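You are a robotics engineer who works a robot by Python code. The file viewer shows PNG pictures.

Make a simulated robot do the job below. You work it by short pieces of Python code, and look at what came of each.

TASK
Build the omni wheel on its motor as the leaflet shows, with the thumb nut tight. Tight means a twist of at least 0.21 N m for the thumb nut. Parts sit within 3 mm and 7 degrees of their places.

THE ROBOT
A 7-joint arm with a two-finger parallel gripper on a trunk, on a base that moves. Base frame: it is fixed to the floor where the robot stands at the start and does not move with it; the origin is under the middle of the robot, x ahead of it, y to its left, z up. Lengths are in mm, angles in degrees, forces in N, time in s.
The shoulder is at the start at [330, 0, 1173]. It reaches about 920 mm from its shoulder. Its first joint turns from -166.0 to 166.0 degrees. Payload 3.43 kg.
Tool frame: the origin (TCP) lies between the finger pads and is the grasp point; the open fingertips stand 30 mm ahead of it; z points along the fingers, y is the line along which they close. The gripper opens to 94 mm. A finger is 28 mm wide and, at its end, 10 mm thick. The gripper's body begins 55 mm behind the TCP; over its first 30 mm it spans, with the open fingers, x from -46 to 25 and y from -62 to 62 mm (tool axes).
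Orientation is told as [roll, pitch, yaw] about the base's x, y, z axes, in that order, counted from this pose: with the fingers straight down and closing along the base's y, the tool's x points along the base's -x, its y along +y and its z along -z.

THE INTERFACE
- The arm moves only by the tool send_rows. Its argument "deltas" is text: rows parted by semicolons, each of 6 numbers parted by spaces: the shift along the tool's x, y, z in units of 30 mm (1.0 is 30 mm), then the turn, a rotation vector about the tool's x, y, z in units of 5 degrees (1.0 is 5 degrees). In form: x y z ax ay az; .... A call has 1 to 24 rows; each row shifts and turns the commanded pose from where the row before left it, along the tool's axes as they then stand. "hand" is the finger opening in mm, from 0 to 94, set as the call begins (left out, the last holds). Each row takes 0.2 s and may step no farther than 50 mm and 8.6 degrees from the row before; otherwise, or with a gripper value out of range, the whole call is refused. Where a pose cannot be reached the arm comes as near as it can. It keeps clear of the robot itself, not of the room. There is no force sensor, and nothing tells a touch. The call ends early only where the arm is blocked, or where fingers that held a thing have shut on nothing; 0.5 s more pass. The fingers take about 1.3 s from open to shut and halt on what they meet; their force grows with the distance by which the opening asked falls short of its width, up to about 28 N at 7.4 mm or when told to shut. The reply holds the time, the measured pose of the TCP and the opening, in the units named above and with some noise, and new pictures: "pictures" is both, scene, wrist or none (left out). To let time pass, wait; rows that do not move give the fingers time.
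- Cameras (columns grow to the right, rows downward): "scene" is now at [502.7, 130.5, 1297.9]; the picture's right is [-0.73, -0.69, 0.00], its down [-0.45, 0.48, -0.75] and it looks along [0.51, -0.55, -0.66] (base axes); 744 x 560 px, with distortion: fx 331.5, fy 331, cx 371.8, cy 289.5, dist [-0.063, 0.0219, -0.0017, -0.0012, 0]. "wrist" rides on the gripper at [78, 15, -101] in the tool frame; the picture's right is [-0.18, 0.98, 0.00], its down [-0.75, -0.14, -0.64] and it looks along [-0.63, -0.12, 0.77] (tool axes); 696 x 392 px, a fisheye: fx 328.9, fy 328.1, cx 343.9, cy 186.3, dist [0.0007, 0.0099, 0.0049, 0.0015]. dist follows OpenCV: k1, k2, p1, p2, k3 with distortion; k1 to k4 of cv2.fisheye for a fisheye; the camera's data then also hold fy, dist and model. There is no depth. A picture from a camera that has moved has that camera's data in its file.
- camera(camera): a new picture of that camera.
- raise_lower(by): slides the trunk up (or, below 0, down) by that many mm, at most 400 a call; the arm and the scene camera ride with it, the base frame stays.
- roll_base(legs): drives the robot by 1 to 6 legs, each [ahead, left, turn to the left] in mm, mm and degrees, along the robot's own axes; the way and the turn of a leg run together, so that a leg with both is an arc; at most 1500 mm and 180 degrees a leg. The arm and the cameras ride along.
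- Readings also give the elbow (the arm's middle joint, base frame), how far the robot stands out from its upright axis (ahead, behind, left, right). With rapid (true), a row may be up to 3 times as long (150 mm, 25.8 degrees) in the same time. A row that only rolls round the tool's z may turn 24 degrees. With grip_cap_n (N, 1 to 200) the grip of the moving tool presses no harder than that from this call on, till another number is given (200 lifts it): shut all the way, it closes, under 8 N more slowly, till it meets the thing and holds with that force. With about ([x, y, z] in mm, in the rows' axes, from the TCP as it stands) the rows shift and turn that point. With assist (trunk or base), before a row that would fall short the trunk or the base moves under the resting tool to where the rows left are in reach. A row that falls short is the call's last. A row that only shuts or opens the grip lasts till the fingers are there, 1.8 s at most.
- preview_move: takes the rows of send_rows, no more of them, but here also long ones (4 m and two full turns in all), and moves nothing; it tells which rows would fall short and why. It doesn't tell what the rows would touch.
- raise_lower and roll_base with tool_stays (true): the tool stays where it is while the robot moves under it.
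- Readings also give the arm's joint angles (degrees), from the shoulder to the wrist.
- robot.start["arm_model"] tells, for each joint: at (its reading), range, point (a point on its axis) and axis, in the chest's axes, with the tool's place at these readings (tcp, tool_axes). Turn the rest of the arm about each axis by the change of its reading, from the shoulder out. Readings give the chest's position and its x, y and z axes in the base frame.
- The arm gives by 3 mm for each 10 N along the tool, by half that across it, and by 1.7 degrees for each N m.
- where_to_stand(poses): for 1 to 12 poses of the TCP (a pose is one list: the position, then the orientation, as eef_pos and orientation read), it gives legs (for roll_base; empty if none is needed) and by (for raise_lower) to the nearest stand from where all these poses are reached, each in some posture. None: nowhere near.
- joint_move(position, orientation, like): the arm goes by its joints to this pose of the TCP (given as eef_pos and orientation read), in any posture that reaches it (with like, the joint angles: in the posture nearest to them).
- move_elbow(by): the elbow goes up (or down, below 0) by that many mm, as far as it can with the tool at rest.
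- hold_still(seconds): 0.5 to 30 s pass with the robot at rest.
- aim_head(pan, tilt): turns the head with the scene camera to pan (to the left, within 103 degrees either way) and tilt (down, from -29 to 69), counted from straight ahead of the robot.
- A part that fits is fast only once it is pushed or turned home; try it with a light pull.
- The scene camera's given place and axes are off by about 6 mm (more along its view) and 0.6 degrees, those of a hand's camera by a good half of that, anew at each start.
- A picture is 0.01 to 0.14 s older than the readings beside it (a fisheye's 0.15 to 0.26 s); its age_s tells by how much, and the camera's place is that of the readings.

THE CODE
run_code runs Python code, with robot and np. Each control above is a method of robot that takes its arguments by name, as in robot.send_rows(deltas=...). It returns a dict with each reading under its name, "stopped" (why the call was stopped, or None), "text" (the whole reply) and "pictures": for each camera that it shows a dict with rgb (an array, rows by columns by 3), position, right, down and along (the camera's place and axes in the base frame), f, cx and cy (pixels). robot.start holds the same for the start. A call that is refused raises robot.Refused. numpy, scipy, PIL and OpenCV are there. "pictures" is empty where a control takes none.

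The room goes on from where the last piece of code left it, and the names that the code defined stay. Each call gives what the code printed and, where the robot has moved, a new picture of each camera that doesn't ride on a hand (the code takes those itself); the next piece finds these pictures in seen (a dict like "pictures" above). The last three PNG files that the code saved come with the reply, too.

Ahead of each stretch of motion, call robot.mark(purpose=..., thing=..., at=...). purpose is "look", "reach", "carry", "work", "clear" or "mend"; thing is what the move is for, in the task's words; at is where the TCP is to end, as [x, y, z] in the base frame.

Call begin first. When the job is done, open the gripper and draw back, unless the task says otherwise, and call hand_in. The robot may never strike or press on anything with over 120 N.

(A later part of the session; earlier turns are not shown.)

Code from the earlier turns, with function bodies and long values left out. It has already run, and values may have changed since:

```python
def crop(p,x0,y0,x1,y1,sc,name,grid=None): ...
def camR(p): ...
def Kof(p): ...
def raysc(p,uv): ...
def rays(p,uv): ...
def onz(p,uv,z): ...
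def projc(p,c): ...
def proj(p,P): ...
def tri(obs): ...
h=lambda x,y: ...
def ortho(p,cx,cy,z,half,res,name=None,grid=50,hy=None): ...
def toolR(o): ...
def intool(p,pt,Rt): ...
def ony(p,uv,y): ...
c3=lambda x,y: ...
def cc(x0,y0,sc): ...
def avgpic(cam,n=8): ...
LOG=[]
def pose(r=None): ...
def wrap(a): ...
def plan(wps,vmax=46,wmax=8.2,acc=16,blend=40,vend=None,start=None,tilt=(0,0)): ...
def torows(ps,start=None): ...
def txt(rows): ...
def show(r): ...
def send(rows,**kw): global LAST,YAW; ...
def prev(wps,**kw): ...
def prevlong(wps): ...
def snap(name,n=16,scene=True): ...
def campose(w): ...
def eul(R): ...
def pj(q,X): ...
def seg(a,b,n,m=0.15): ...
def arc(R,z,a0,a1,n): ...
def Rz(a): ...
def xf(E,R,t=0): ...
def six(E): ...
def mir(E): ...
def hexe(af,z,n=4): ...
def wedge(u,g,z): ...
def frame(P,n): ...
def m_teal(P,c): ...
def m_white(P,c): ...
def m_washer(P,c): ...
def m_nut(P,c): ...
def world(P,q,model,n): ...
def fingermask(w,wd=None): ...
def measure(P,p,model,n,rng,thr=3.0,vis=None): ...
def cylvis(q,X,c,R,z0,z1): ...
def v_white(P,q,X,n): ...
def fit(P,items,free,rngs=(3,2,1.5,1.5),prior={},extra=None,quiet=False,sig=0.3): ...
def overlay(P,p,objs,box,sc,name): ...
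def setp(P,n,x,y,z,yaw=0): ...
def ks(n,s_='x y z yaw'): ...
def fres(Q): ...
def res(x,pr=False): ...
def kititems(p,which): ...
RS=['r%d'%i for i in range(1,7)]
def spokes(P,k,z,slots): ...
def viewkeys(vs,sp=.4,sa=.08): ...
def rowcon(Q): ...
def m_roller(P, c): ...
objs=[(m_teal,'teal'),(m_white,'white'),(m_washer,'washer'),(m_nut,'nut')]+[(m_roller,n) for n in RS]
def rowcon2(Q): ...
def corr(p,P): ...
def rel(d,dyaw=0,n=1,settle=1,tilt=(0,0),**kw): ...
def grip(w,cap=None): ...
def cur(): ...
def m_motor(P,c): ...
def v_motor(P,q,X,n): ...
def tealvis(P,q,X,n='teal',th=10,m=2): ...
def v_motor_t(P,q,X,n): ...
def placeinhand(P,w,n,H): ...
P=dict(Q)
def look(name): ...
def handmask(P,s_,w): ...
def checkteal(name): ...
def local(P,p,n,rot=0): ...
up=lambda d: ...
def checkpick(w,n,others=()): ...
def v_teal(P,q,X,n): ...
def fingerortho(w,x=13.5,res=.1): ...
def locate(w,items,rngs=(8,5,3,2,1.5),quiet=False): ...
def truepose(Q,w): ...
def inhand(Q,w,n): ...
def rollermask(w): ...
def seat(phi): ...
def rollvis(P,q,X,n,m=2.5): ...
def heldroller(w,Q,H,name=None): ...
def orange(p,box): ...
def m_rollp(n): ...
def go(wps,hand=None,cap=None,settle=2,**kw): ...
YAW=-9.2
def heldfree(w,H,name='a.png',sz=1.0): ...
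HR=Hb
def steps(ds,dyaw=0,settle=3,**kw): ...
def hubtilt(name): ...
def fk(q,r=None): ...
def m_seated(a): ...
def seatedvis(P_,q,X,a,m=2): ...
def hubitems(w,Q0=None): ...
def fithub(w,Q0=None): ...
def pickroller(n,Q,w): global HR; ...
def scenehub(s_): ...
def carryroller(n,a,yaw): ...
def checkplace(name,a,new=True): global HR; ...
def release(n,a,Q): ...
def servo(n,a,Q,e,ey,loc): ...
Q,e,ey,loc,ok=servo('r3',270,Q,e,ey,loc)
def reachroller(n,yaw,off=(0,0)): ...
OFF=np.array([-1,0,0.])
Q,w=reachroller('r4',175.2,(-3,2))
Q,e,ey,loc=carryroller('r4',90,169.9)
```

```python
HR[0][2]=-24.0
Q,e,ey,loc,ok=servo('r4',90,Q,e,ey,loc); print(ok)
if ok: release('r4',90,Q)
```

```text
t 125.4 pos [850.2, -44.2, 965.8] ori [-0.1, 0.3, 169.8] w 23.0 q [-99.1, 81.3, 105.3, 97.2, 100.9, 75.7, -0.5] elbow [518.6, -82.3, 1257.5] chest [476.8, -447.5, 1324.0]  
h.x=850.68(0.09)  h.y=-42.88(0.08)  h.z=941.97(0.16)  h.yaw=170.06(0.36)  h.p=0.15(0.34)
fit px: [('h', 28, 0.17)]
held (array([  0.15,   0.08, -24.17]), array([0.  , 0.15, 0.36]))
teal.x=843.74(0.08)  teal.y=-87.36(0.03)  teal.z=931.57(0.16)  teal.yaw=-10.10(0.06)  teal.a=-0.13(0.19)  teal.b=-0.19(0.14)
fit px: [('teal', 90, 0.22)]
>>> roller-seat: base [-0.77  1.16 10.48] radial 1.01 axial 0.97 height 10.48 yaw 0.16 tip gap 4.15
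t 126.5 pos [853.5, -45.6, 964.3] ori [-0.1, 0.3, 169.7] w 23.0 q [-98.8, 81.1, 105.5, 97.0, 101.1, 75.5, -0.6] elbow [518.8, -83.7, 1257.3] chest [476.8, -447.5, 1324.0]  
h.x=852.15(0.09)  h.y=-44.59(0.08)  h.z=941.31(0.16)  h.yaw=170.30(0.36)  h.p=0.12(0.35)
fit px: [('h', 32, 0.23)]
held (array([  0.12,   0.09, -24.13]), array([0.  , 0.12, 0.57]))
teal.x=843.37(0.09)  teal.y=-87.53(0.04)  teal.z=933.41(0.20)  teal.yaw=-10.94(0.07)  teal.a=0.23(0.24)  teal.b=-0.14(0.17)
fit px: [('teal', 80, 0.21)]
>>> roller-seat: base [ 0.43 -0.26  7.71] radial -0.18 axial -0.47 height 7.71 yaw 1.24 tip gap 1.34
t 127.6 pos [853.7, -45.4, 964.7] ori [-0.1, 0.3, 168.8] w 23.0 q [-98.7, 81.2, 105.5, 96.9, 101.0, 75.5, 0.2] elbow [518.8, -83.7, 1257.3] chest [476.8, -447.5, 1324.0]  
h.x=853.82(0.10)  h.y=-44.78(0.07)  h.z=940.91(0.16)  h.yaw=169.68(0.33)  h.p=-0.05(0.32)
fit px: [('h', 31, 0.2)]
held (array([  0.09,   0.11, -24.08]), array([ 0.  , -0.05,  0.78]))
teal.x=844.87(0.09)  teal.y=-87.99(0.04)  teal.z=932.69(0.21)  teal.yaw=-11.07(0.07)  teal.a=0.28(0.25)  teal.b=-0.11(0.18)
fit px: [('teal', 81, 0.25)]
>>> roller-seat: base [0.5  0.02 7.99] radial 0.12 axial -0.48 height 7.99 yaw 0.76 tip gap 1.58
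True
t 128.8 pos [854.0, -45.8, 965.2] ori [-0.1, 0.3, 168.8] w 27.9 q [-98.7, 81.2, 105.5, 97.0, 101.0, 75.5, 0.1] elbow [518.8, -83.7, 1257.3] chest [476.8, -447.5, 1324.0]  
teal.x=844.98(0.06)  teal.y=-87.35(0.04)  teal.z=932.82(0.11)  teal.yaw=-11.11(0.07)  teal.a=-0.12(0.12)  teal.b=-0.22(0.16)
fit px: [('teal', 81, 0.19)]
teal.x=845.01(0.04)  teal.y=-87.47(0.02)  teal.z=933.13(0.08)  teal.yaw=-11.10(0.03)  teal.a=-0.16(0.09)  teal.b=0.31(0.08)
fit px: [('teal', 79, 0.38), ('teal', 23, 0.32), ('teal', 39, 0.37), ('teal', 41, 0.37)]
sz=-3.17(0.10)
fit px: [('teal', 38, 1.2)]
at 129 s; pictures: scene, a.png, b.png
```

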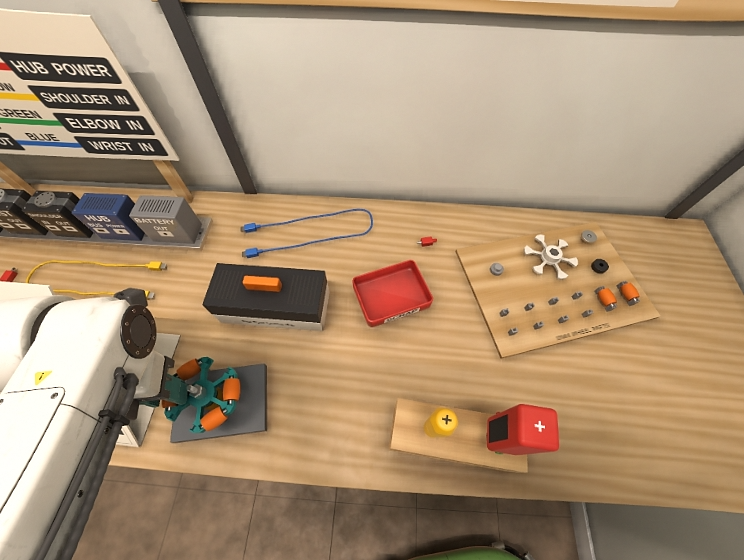

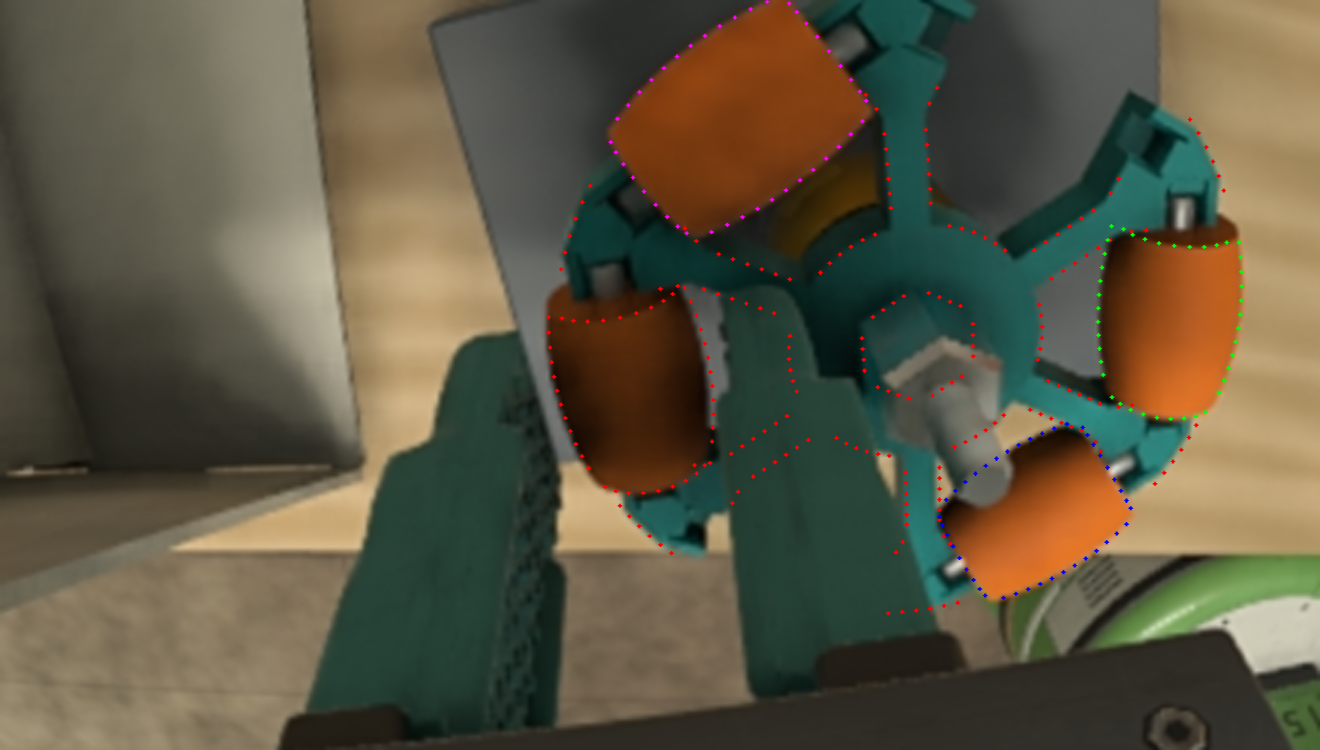

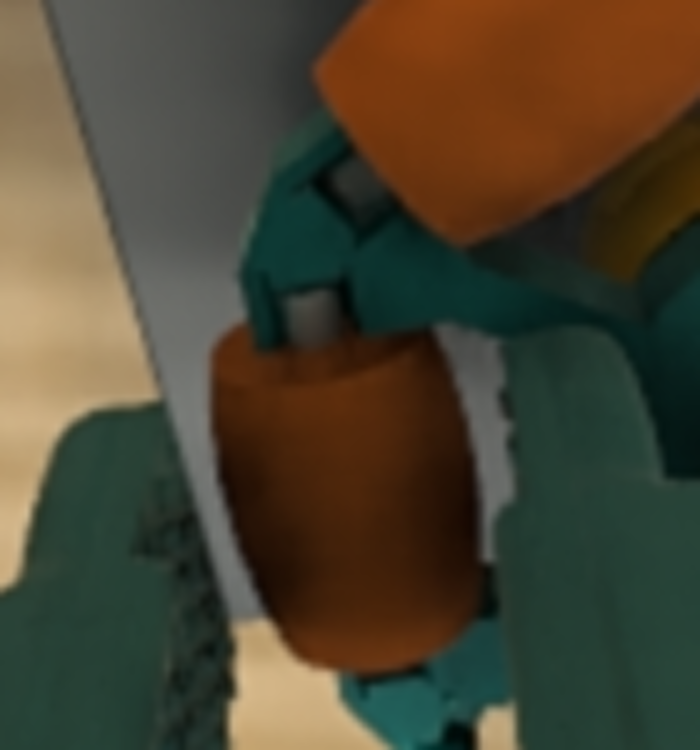

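```python
def carryroller(n,a,yaw):
    R,t=frame(P,'teal'); T=t+R@Rz(a)@[44,0,0]; x,y=pose()[0][:2]; y0=YAW
    robot.mark(purpose='carry',thing='roller '+n[1],at=[round(T[0]),round(T[1]),round(T[2]+32)])
    Tt=T-Rz(yaw)@[HR[0][0],0,0]+OFF; f=(-430-y)/(Tt[1]-y)
    go([[x,y,975,y0],[850,-430,1015,y0+(yaw-y0)*f],[Tt[0],Tt[1],1018,yaw],[Tt[0],Tt[1],T[2]+17-HR[0][2],yaw]],blend=32,acc=12,vend=12,settle=3)
    return checkplace('q'+n+'a',a)
P['teal.a']=P['teal.b']=0
OFF=np.array([0,1.5,0.])
Q,w=reachroller('r5',175.2,(-3,2))
pickroller('r5',Q,w)
Q,e,ey,loc=carryroller('r5',150,49)
```

```text
t 133.8 pos [800.9, -816.5, 922.7] ori [0.2, -0.2, 174.9] w 38.0 q [-12.1, 64.8, 101.0, 106.6, 117.2, 87.3, -102.6] elbow [807.5, -477.8, 1158.1] chest [476.8, -447.8, 1323.6]  
t 134.2 pos [800.8, -816.2, 922.9] ori [0.3, -0.2, 174.9] w 38.0 q [-12.2, 64.8, 101.1, 106.7, 117.3, 87.2, -102.7] elbow [807.8, -475.7, 1158.1] chest [476.8, -447.7, 1323.6]  
   rows 23 err [-1.9   0.78  0.9 ] -0.3
pr5.ex=3.99(0.23)  pr5.ey=-1.91(0.29)  pr5.ez=-0.73(0.20)  pr5.ea=0.00(0.09)  pr5.eb=0.01(0.09)  pr5.ec=-0.01(0.06)
fit px: [('r5', 42, 0.19), ('r6', 35, 0.19)]
rel hand (array([ -1.14,   0.12, -50.08]), array([   0.28,   -0.13, -179.74]))
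t 135.3 pos [801.7, -818.5, 895.5] ori [0.2, 0.0, 175.4] w 38.0 q [-11.7, 62.9, 102.9, 103.7, 119.4, 84.8, -101.9] elbow [804.7, -476.5, 1146.8] chest [476.8, -447.7, 1323.6]  
before grip (array([ -0.13,  -0.84, -23.67]), array([  0.24,  -0.25, 179.75]))
t 136.7 pos [801.7, -818.3, 895.5] ori [0.1, 0.0, 175.4] w 22.6 q [-11.7, 62.9, 102.9, 103.7, 119.3, 84.8, -101.9] elbow [804.7, -476.5, 1146.8] chest [476.8, -447.7, 1323.6]  
h.x=803.00(0.19)  h.y=-817.90(0.10)  h.z=872.03(0.32)  h.yaw=174.72(0.37)  h.p=0.36(0.33)
fit px: [('h', 31, 0.17)]
held (array([ -0.2 ,   0.04, -23.8 ]), array([-0.  ,  0.36, -0.7 ]))
t 141.7 pos [813.4, -56.5, 973.9] ori [0.0, 0.0, 49.0] w 22.6 q [-103.5, 88.1, 111.4, 106.3, 98.2, 70.1, 116.2] elbow [489.8, -77.2, 1296.5] chest [476.8, -447.5, 1323.3]  
t 142.2 pos [813.4, -56.9, 974.1] ori [0.0, 0.0, 49.0] w 22.6 q [-103.5, 88.1, 111.4, 106.4, 98.2, 70.1, 116.2] elbow [489.8, -77.2, 1296.5] chest [476.7, -447.4, 1323.3]  
   rows 23 err [-0.37  1.37  0.9 ] 0.0
h.x=813.74(0.09)  h.y=-57.34(0.07)  h.z=951.53(0.16)  h.yaw=48.09(0.30)  h.p=0.70(0.29)
fit px: [('h', 26, 0.15)]
held (array([ -0.11,  -0.08, -23.86]), array([-0. ,  0.7, -0.9]))
teal.x=846.43(0.13)  teal.y=-87.95(0.04)  teal.z=933.36(0.24)  teal.yaw=-11.15(0.08)  teal.a=0.29(0.25)  teal.b=0.39(0.15)
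fit px: [('teal', 80, 0.22)]
>>> roller-seat: base [ 0.44  1.65 17.8 ] radial 0.76 axial -1.53 height 17.80 yaw -0.76 tip gap 11.16
at 142 s; pictures: scene, c.png, a.png, b.png
```

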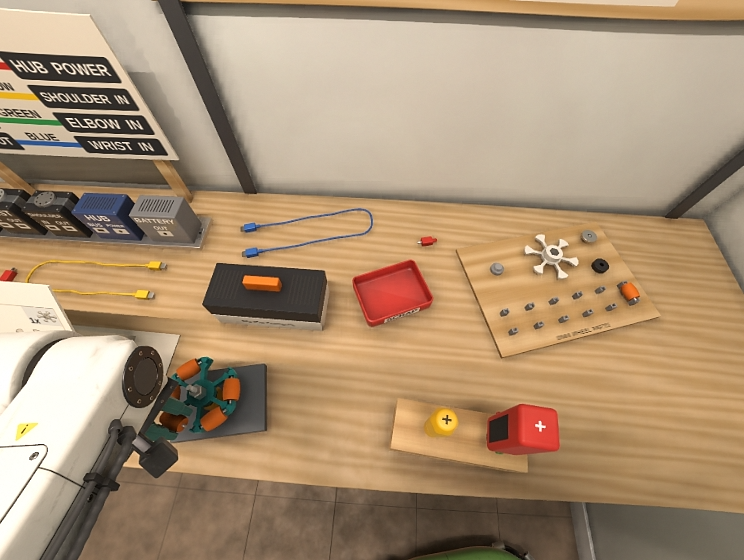

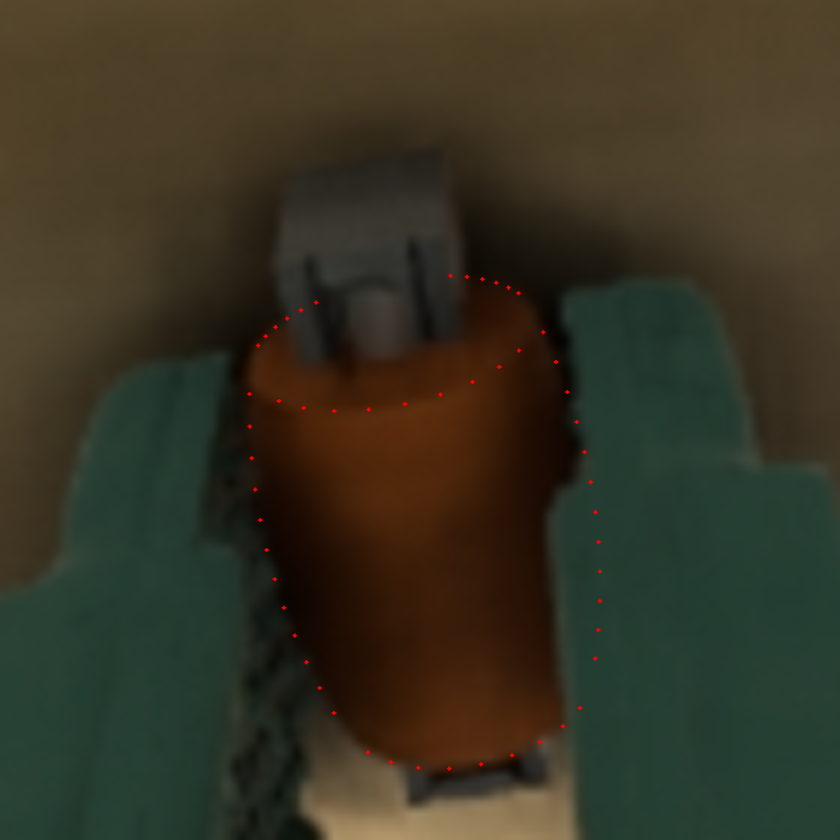

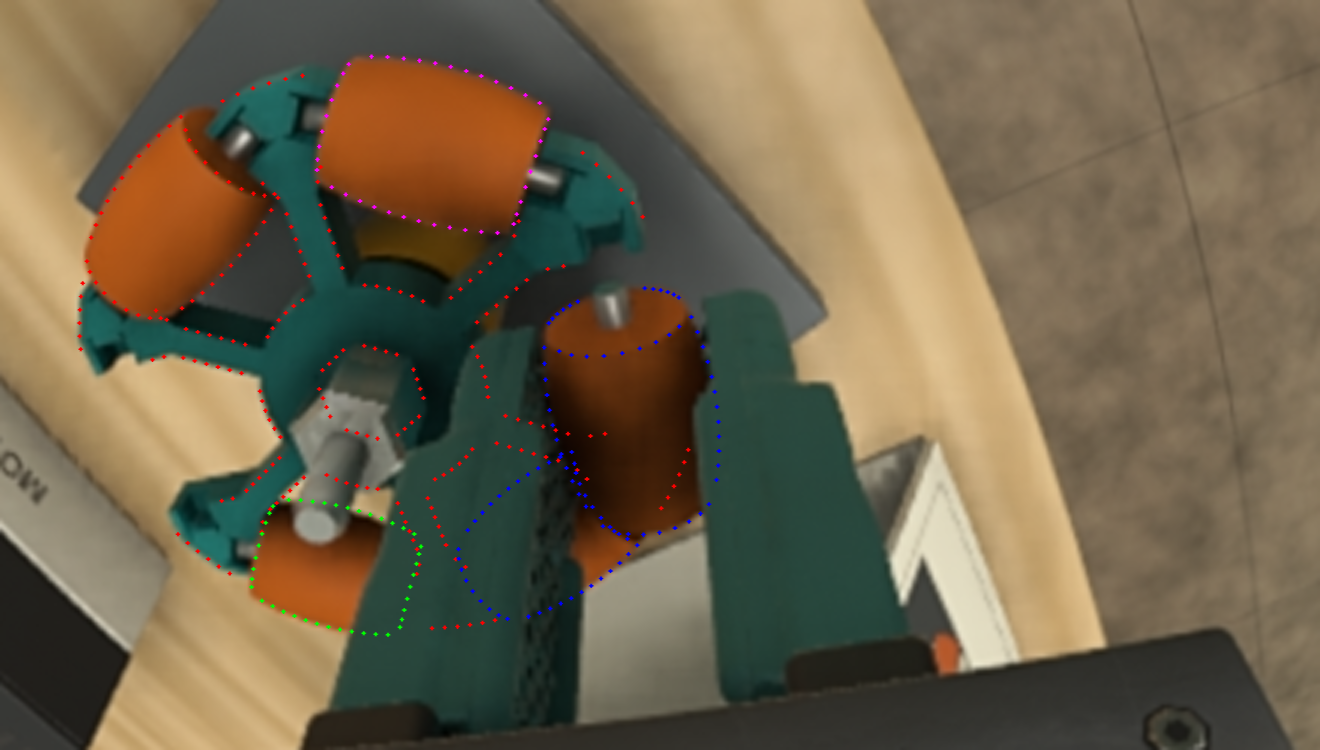

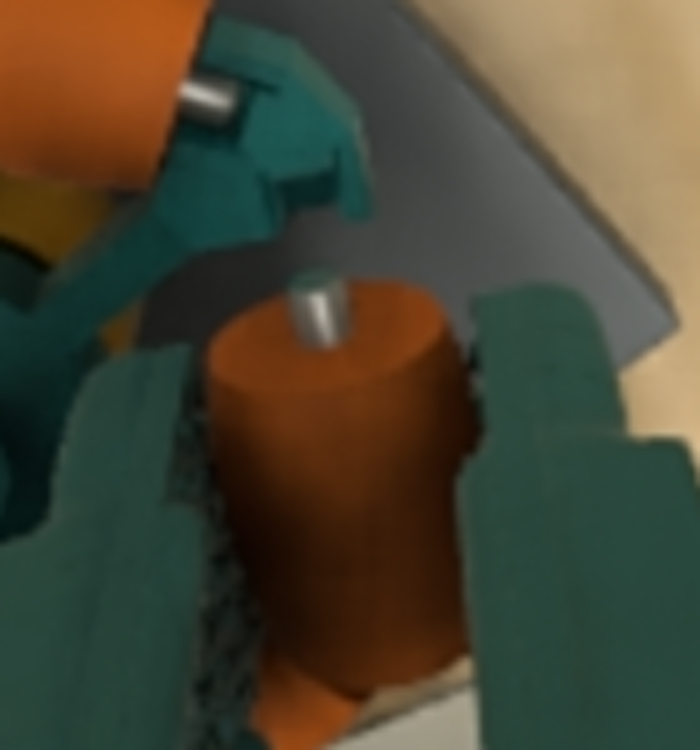

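```python
Q,e,ey,loc,ok=servo('r5',150,Q,e,ey,loc); print(ok)
if ok: release('r5',150,Q)
```

```text
t 143.3 pos [813.3, -57.8, 966.4] ori [0.0, 0.0, 49.5] w 22.6 q [-103.2, 87.3, 112.1, 105.8, 99.1, 69.6, 115.6] elbow [490.9, -75.0, 1289.8] chest [476.7, -447.5, 1323.3]  
h.x=812.77(0.09)  h.y=-56.64(0.07)  h.z=943.03(0.16)  h.yaw=48.61(0.33)  h.p=0.54(0.36)
fit px: [('h', 26, 0.13)]
held (array([ -0.11,  -0.08, -23.81]), array([-0.  ,  0.54, -0.84]))
teal.x=845.20(0.14)  teal.y=-86.30(0.04)  teal.z=934.04(0.25)  teal.yaw=-11.34(0.09)  teal.a=0.44(0.22)  teal.b=0.46(0.17)
fit px: [('teal', 75, 0.19)]
>>> roller-seat: base [0.6 0.6 8.5] radial -0.06 axial -0.85 height 8.50 yaw -0.05 tip gap 1.81
t 144.4 pos [813.5, -58.2, 965.0] ori [0.0, 0.0, 49.5] w 22.6 q [-103.2, 87.3, 112.2, 106.0, 99.2, 69.5, 115.4] elbow [492.2, -77.3, 1293.8] chest [476.7, -447.5, 1323.3]  
h.x=812.86(0.09)  h.y=-57.56(0.08)  h.z=941.34(0.17)  h.yaw=48.64(0.34)  h.p=0.70(0.36)
fit px: [('h', 27, 0.18)]
held (array([ -0.1 ,  -0.06, -23.83]), array([-0. ,  0.7, -0.9]))
teal.x=845.53(0.14)  teal.y=-86.49(0.04)  teal.z=932.83(0.25)  teal.yaw=-11.29(0.08)  teal.a=0.47(0.23)  teal.b=0.43(0.16)
fit px: [('teal', 77, 0.23)]
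>>> roller-seat: base [ 0.39 -0.1   8.02] radial -0.36 axial -0.18 height 8.02 yaw -0.08 tip gap 1.36
True
t 146.0 pos [814.0, -57.7, 964.8] ori [0.0, 0.1, 49.5] w 27.8 q [-103.1, 87.3, 112.2, 105.8, 99.1, 69.5, 115.6] elbow [492.2, -77.3, 1293.8] chest [476.7, -447.5, 1323.3]  
teal.x=845.78(0.09)  teal.y=-86.53(0.04)  teal.z=932.07(0.14)  teal.yaw=-11.25(0.09)  teal.a=0.05(0.18)  teal.b=0.15(0.13)
fit px: [('teal', 83, 0.26)]
teal.x=845.56(0.05)  teal.y=-86.67(0.02)  teal.z=932.72(0.07)  teal.yaw=-11.23(0.04)  teal.a=0.20(0.07)  teal.b=0.52(0.08)
fit px: [('teal', 81, 0.45), ('teal', 42, 0.25), ('teal', 12, 0.57), ('teal', 42, 0.34), ('teal', 15, 0.15)]
sz=-3.14(0.08)
fit px: [('teal', 36, 0.51)]
at 146 s; pictures: scene, a.png, b.png
```

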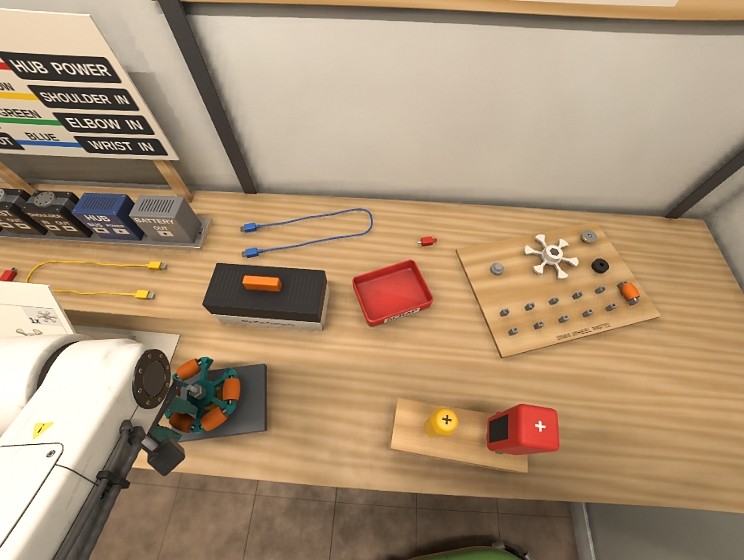

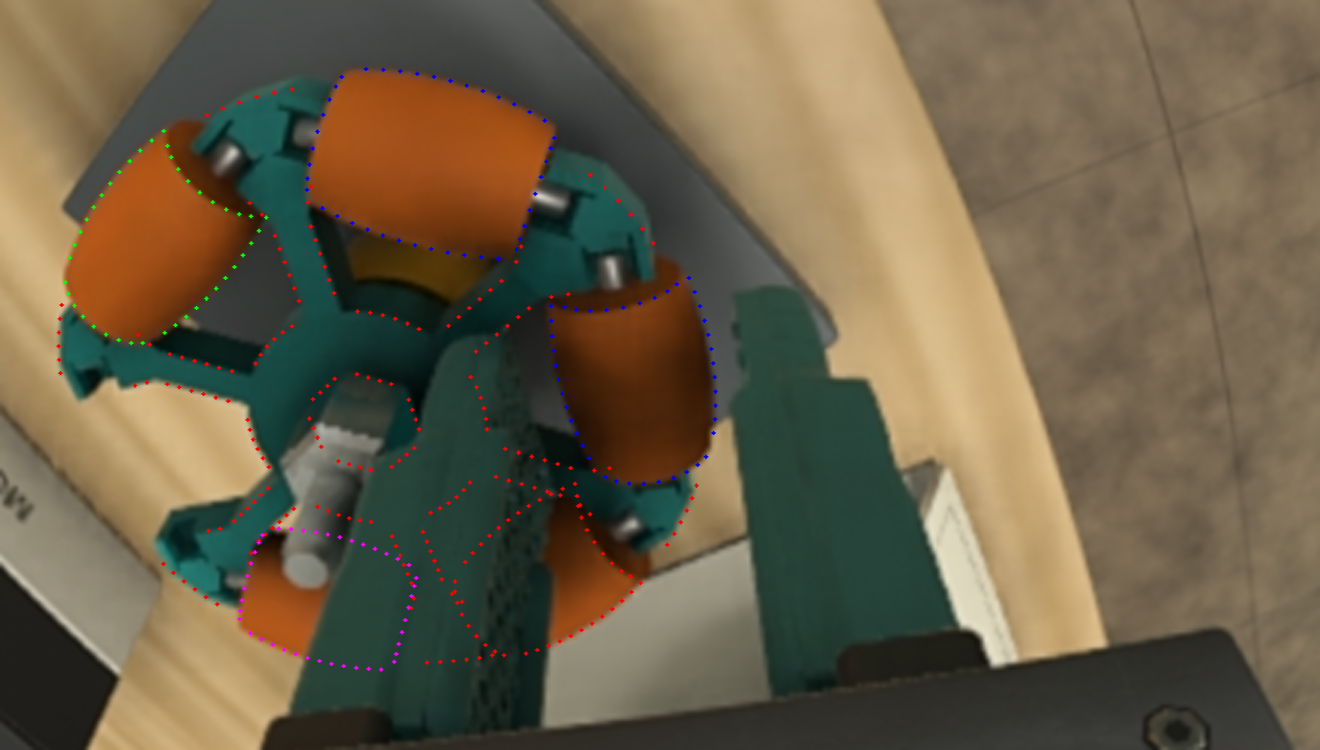

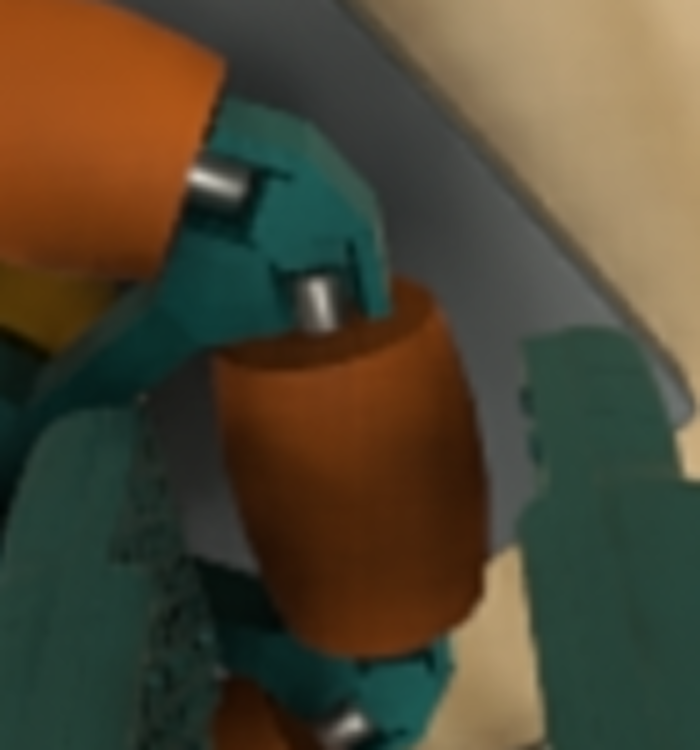

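```python
P['teal.a']=P['teal.b']=0
OFF=np.array([-0.5,0.5,0.])
Q,w=reachroller('r6',-4.8,(0,1))
pickroller('r6',Q,w)
Q,e,ey,loc=carryroller('r6',330,48.8)
```

```text
t 151.1 pos [799.3, -870.9, 923.4] ori [0.0, -0.1, -4.4] w 37.7 q [-2.2, 70.6, 102.4, 98.1, 111.2, 81.1, 74.7] elbow [815.9, -532.8, 1193.8] chest [476.8, -447.8, 1323.5]  
t 151.8 pos [799.4, -870.6, 923.8] ori [-0.1, -0.1, -4.4] w 37.7 q [-2.3, 70.6, 102.4, 98.2, 111.2, 81.1, 74.6] elbow [815.6, -530.1, 1192.9] chest [476.8, -447.7, 1323.5]  
   rows 24 err [-1.94 -1.08  1.8 ] 0.4
pr6.ex=0.31(0.17)  pr6.ey=-3.00(0.21)  pr6.ez=-0.79(0.28)  pr6.ea=-0.07(0.06)  pr6.eb=-0.02(0.08)  pr6.ec=0.03(0.04)
fit px: [('r6', 42, 0.18), ('nut', 17, 0.4), ('white', 49, 0.17)]
rel hand (array([  0.69,   1.39, -52.4 ]), array([ 0.23,  0.09, -0.49]))
t 152.9 pos [799.7, -870.2, 895.6] ori [-0.1, 0.0, -5.3] w 37.7 q [-1.7, 68.1, 103.8, 94.9, 113.5, 79.0, 77.0] elbow [809.2, -532.4, 1175.4] chest [474.7, -448.2, 1324.8]  
before grip (array([ -1.97,   0.7 , -23.76]), array([0.22, 0.06, 0.43]))
t 154.3 pos [799.7, -869.8, 896.0] ori [-0.1, 0.1, -5.2] w 23.1 q [-1.8, 68.1, 103.8, 95.0, 113.4, 79.1, 76.9] elbow [809.2, -532.4, 1175.4] chest [474.7, -448.2, 1324.7]  
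h.x=800.45(0.15)  h.y=-869.65(0.09)  h.z=872.87(0.27)  h.yaw=-5.87(0.38)  h.p=0.16(0.39)
fit px: [('h', 31, 0.26)]
held (array([ -1.32,  -0.01, -23.91]), array([ 0.  ,  0.16, -0.62]))
t 159.3 pos [883.8, -114.2, 972.7] ori [0.1, 0.0, 48.7] w 23.1 q [-94.3, 81.1, 105.1, 103.6, 102.6, 77.7, 109.3] elbow [551.0, -88.7, 1252.4] chest [476.0, -447.1, 1324.0]  
t 159.9 pos [883.8, -114.3, 972.3] ori [0.1, 0.0, 48.5] w 23.1 q [-94.2, 81.0, 105.2, 103.5, 102.6, 77.7, 109.3] elbow [548.2, -88.2, 1256.5] chest [476.0, -447.2, 1324.0]  
   rows 23 err [ 3.54  2.05 -1.01] -0.3
h.x=883.48(0.09)  h.y=-115.46(0.07)  h.z=947.84(0.16)  h.yaw=48.15(0.28)  h.p=1.29(0.36)
fit px: [('h', 28, 0.15)]
held (array([ -1.2 ,   0.08, -24.09]), array([-0.  ,  1.29, -0.56]))
teal.x=846.50(0.03)  teal.y=-87.60(0.09)  teal.z=932.33(0.17)  teal.yaw=-11.25(0.06)  teal.a=-0.19(0.13)  teal.b=-0.05(0.20)
fit px: [('teal', 101, 0.19)]
>>> roller-seat: base [ 3.91  1.15 15.38] radial 2.18 axial 3.44 height 15.38 yaw -0.60 tip gap 8.97
at 160 s; pictures: scene, c.png, a.png, b.png
```

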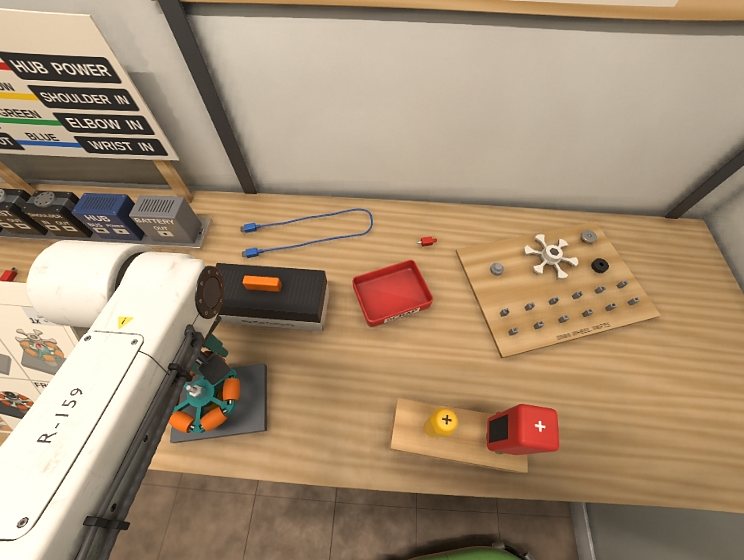

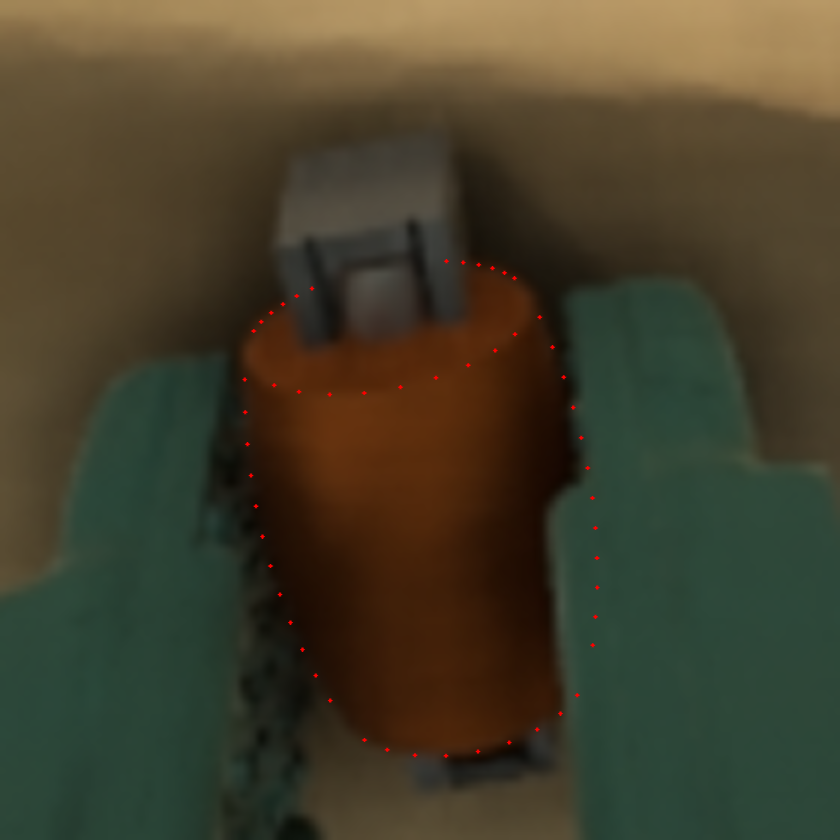

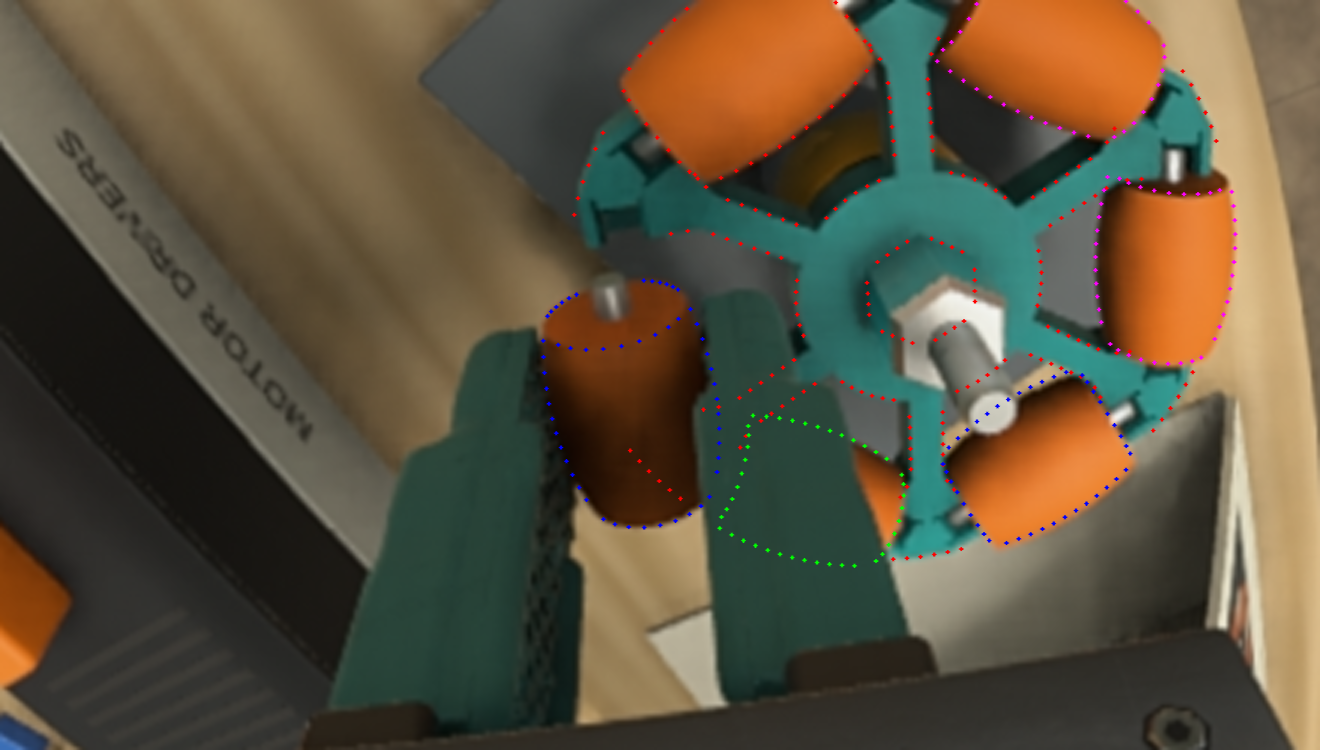

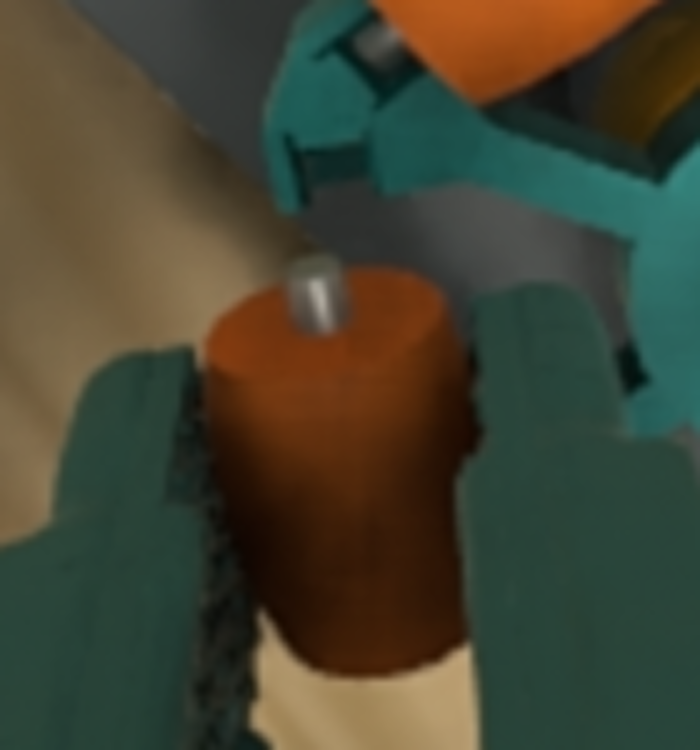

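```python
HR[0][2]=-24.1
Q,e,ey,loc,ok=servo('r6',330,Q,e,ey,loc); print(ok)
if ok: release('r6',330,Q)
```

```text
t 161.0 pos [881.5, -115.8, 967.4] ori [0.0, 0.0, 49.1] w 23.1 q [-94.6, 80.7, 105.7, 104.0, 103.2, 77.4, 108.6] elbow [546.6, -90.9, 1253.0] chest [476.0, -447.2, 1324.0]  
h.x=881.25(0.09)  h.y=-117.73(0.07)  h.z=942.89(0.16)  h.yaw=48.80(0.28)  h.p=1.05(0.38)
fit px: [('h', 27, 0.15)]
held (array([ -1.08,   0.05, -24.23]), array([ 0.  ,  1.05, -0.28]))
teal.x=847.02(0.04)  teal.y=-88.16(0.12)  teal.z=932.15(0.24)  teal.yaw=-11.30(0.07)  teal.a=-0.10(0.14)  teal.b=0.09(0.24)
fit px: [('teal', 86, 0.2)]
>>> roller-seat: base [ 1.18 -0.53 10.74] radial 1.24 axial 0.38 height 10.74 yaw 0.10 tip gap 4.47
t 162.1 pos [879.8, -115.6, 964.1] ori [0.0, 0.0, 49.1] w 23.1 q [-94.6, 80.5, 105.9, 103.8, 103.4, 77.1, 108.7] elbow [543.5, -89.1, 1252.2] chest [476.0, -447.2, 1324.0]  
h.x=879.98(0.09)  h.y=-116.74(0.07)  h.z=940.30(0.16)  h.yaw=48.81(0.31)  h.p=1.33(0.43)
fit px: [('h', 31, 0.21)]
held (array([ -1.12,   0.  , -24.25]), array([ 0.  ,  1.33, -0.39]))
teal.x=846.34(0.03)  teal.y=-88.28(0.11)  teal.z=933.19(0.22)  teal.yaw=-11.34(0.07)  teal.a=-0.31(0.14)  teal.b=-0.14(0.26)
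fit px: [('teal', 81, 0.19)]
>>> roller-seat: base [0.6  0.6  6.88] radial 0.06 axial 0.85 height 6.88 yaw 0.15 tip gap 0.63
t 163.2 pos [879.0, -116.2, 966.8] ori [0.0, 0.0, 49.1] w 23.1 q [-94.8, 80.6, 105.9, 104.3, 103.4, 77.2, 108.4] elbow [545.4, -88.9, 1254.3] chest [476.0, -447.2, 1324.0]  
h.x=879.28(0.09)  h.y=-117.25(0.07)  h.z=941.91(0.16)  h.yaw=48.71(0.29)  h.p=1.05(0.38)
fit px: [('h', 30, 0.15)]
held (array([ -1.07,  -0.03, -24.32]), array([-0.  ,  1.05, -0.47]))
teal.x=846.62(0.04)  teal.y=-87.58(0.12)  teal.z=933.52(0.23)  teal.yaw=-11.97(0.07)  teal.a=-0.16(0.15)  teal.b=-0.10(0.26)
fit px: [('teal', 78, 0.23)]
>>> roller-seat: base [-0.06 -0.25  8.25] radial 0.12 axial -0.22 height 8.25 yaw 0.68 tip gap 2.07
True
t 164.4 pos [879.0, -116.6, 965.6] ori [0.0, 0.0, 49.1] w 27.6 q [-94.8, 80.6, 105.9, 104.3, 103.3, 77.3, 108.4] elbow [544.0, -88.9, 1251.9] chest [476.0, -447.2, 1324.0]  
teal.x=846.49(0.03)  teal.y=-87.32(0.10)  teal.z=932.38(0.14)  teal.yaw=-11.89(0.06)  teal.a=-0.05(0.14)  teal.b=0.05(0.17)
fit px: [('teal', 77, 0.2)]
teal.x=846.50(0.02)  teal.y=-87.51(0.04)  teal.z=932.83(0.08)  teal.yaw=-12.03(0.03)  teal.a=0.40(0.07)  teal.b=-0.15(0.08)
fit px: [('teal', 76, 0.41), ('teal', 34, 0.21), ('teal', 7, 0.65), ('teal', 37, 0.19), ('teal', 26, 0.75), ('teal', 40, 0.44)]
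sz=-2.98(0.09)
fit px: [('teal', 39, 0.55)]
at 164 s; pictures: scene, a.png, b.png
```

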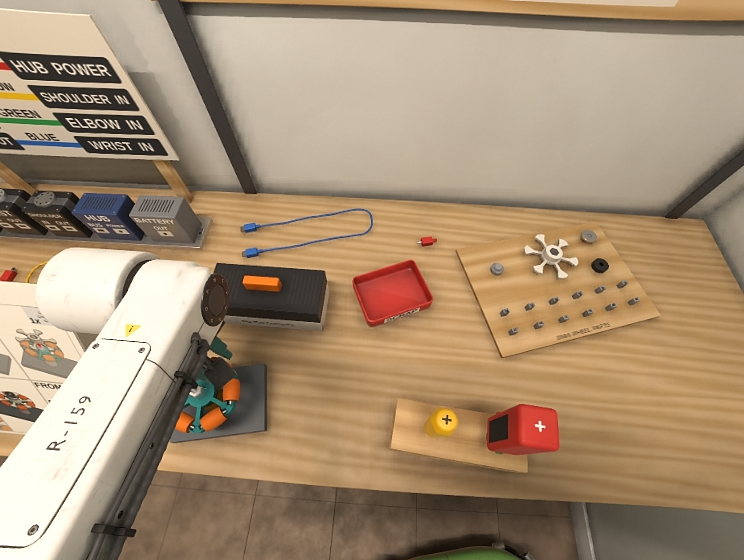

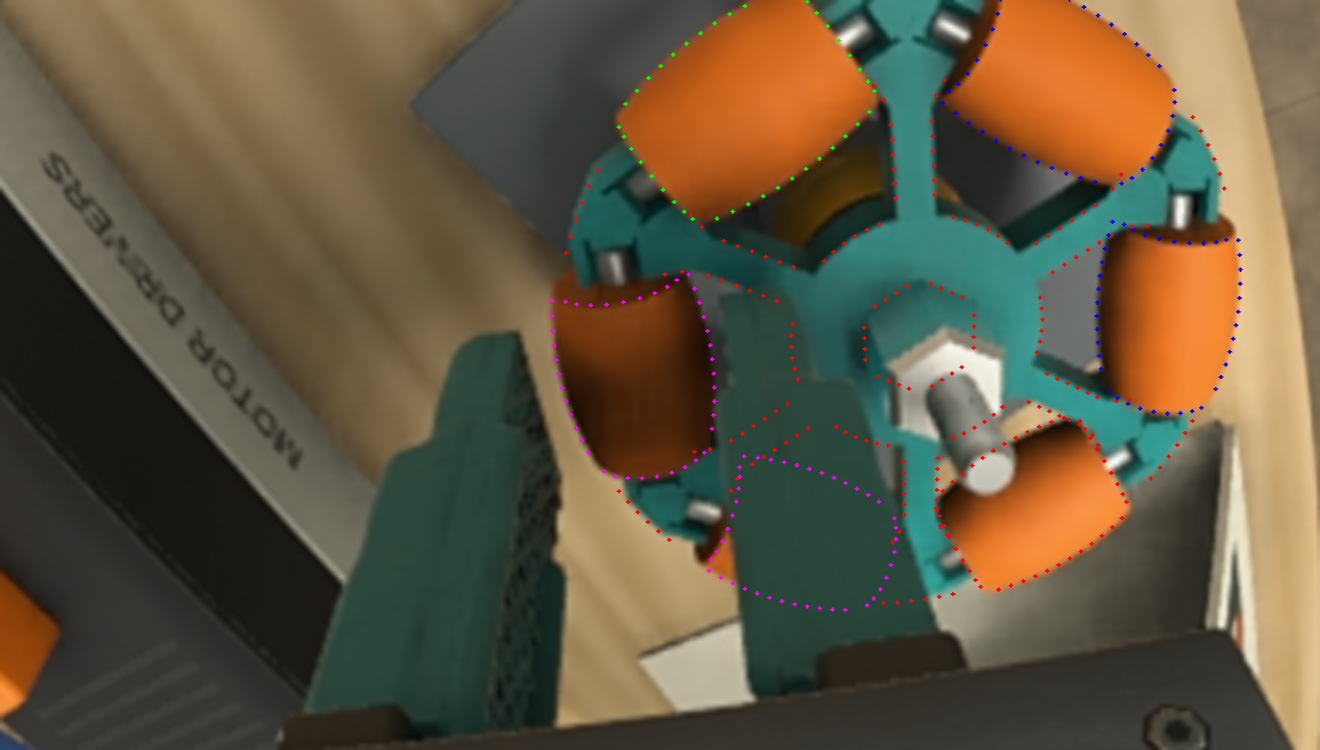

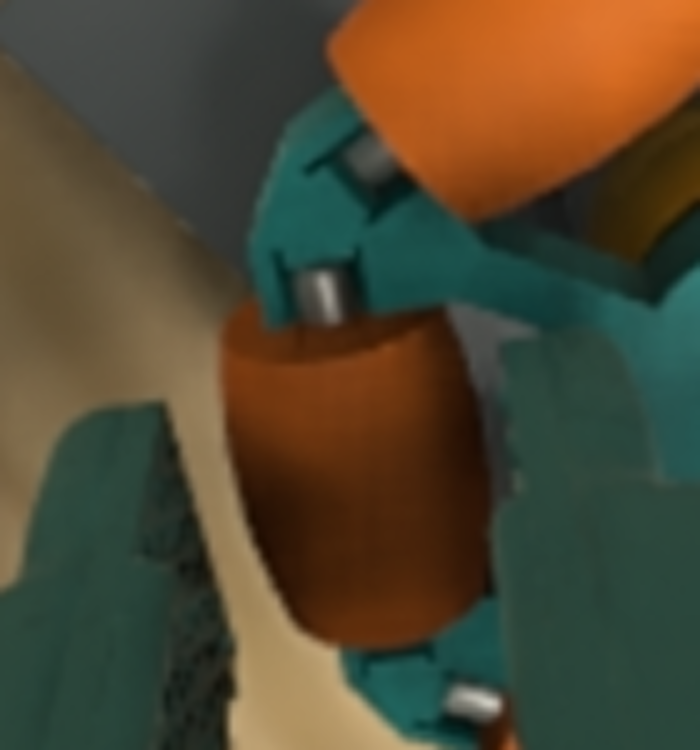

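```python
P['teal.a']=P['teal.b']=0; P['teal.yaw']=-11.9
X=frame(P,'white')[1]; robot.mark(purpose='reach',thing='upper hub half (white)',at=[round(X[0]),round(X[1]),903])
p=pose()[0]
go([[p[0],p[1],1025,YAW],[900,-450,1020,52],[X[0]-3,X[1]+25,990,55.2],[X[0]-1,X[1]+2,930,55.2]],hand=38,blend=35,vend=10,settle=3)
w,s_=look('w1')
Q=locate(w,kititems(w,['white','washer','nut']),rngs=(12,8,5,3,2,1.5)); print(inhand(Q,w,'white'))
overlay(Q,w,objs[1:4],(0,0,696,300),2,'a.png')
Qs=scenehub(s_); overlay(Qs,s_,[(i[1],i[2]) for i in hubitems(s_)],(150,340,280,450),8,'b.png')
```

```text
t 169.3 pos [922.9, -764.7, 931.1] ori [0.1, -0.1, 55.4] w 37.7 q [-17.7, 69.8, 99.3, 94.7, 111.0, 83.0, 34.4] elbow [822.4, -440.4, 1191.0] chest [476.0, -447.4, 1324.4]  
   rows 20 err [-0.54  0.44  1.1 ] 0.2
w1.ex=-0.63(0.22)  w1.ey=-3.15(0.18)  w1.ez=-0.46(0.13)  w1.ea=0.02(0.06)  w1.eb=0.01(0.08)  w1.ec=0.01(0.03)
fit px: [('white', 189, 0.19), ('washer', 18, 0.51)]
(array([ -0.  ,  -1.57, -61.13]), array([ -0.08,  -0.03, -60.3 ]))
teal.x=847.02(0.04)  teal.y=-88.79(0.04)  teal.yaw=-11.90(0.07)  teal.a=0.61(0.14)  teal.b=-0.37(0.17)
fit px: [('teal', 132, 0.19), ('teal', 41, 0.2), ('teal', 38, 0.45), ('teal', 42, 0.18), ('teal', 41, 0.19), ('teal', 41, 0.36), ('teal', 41, 0.18)]
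at 169 s; pictures: scene, a.png, b.png
```

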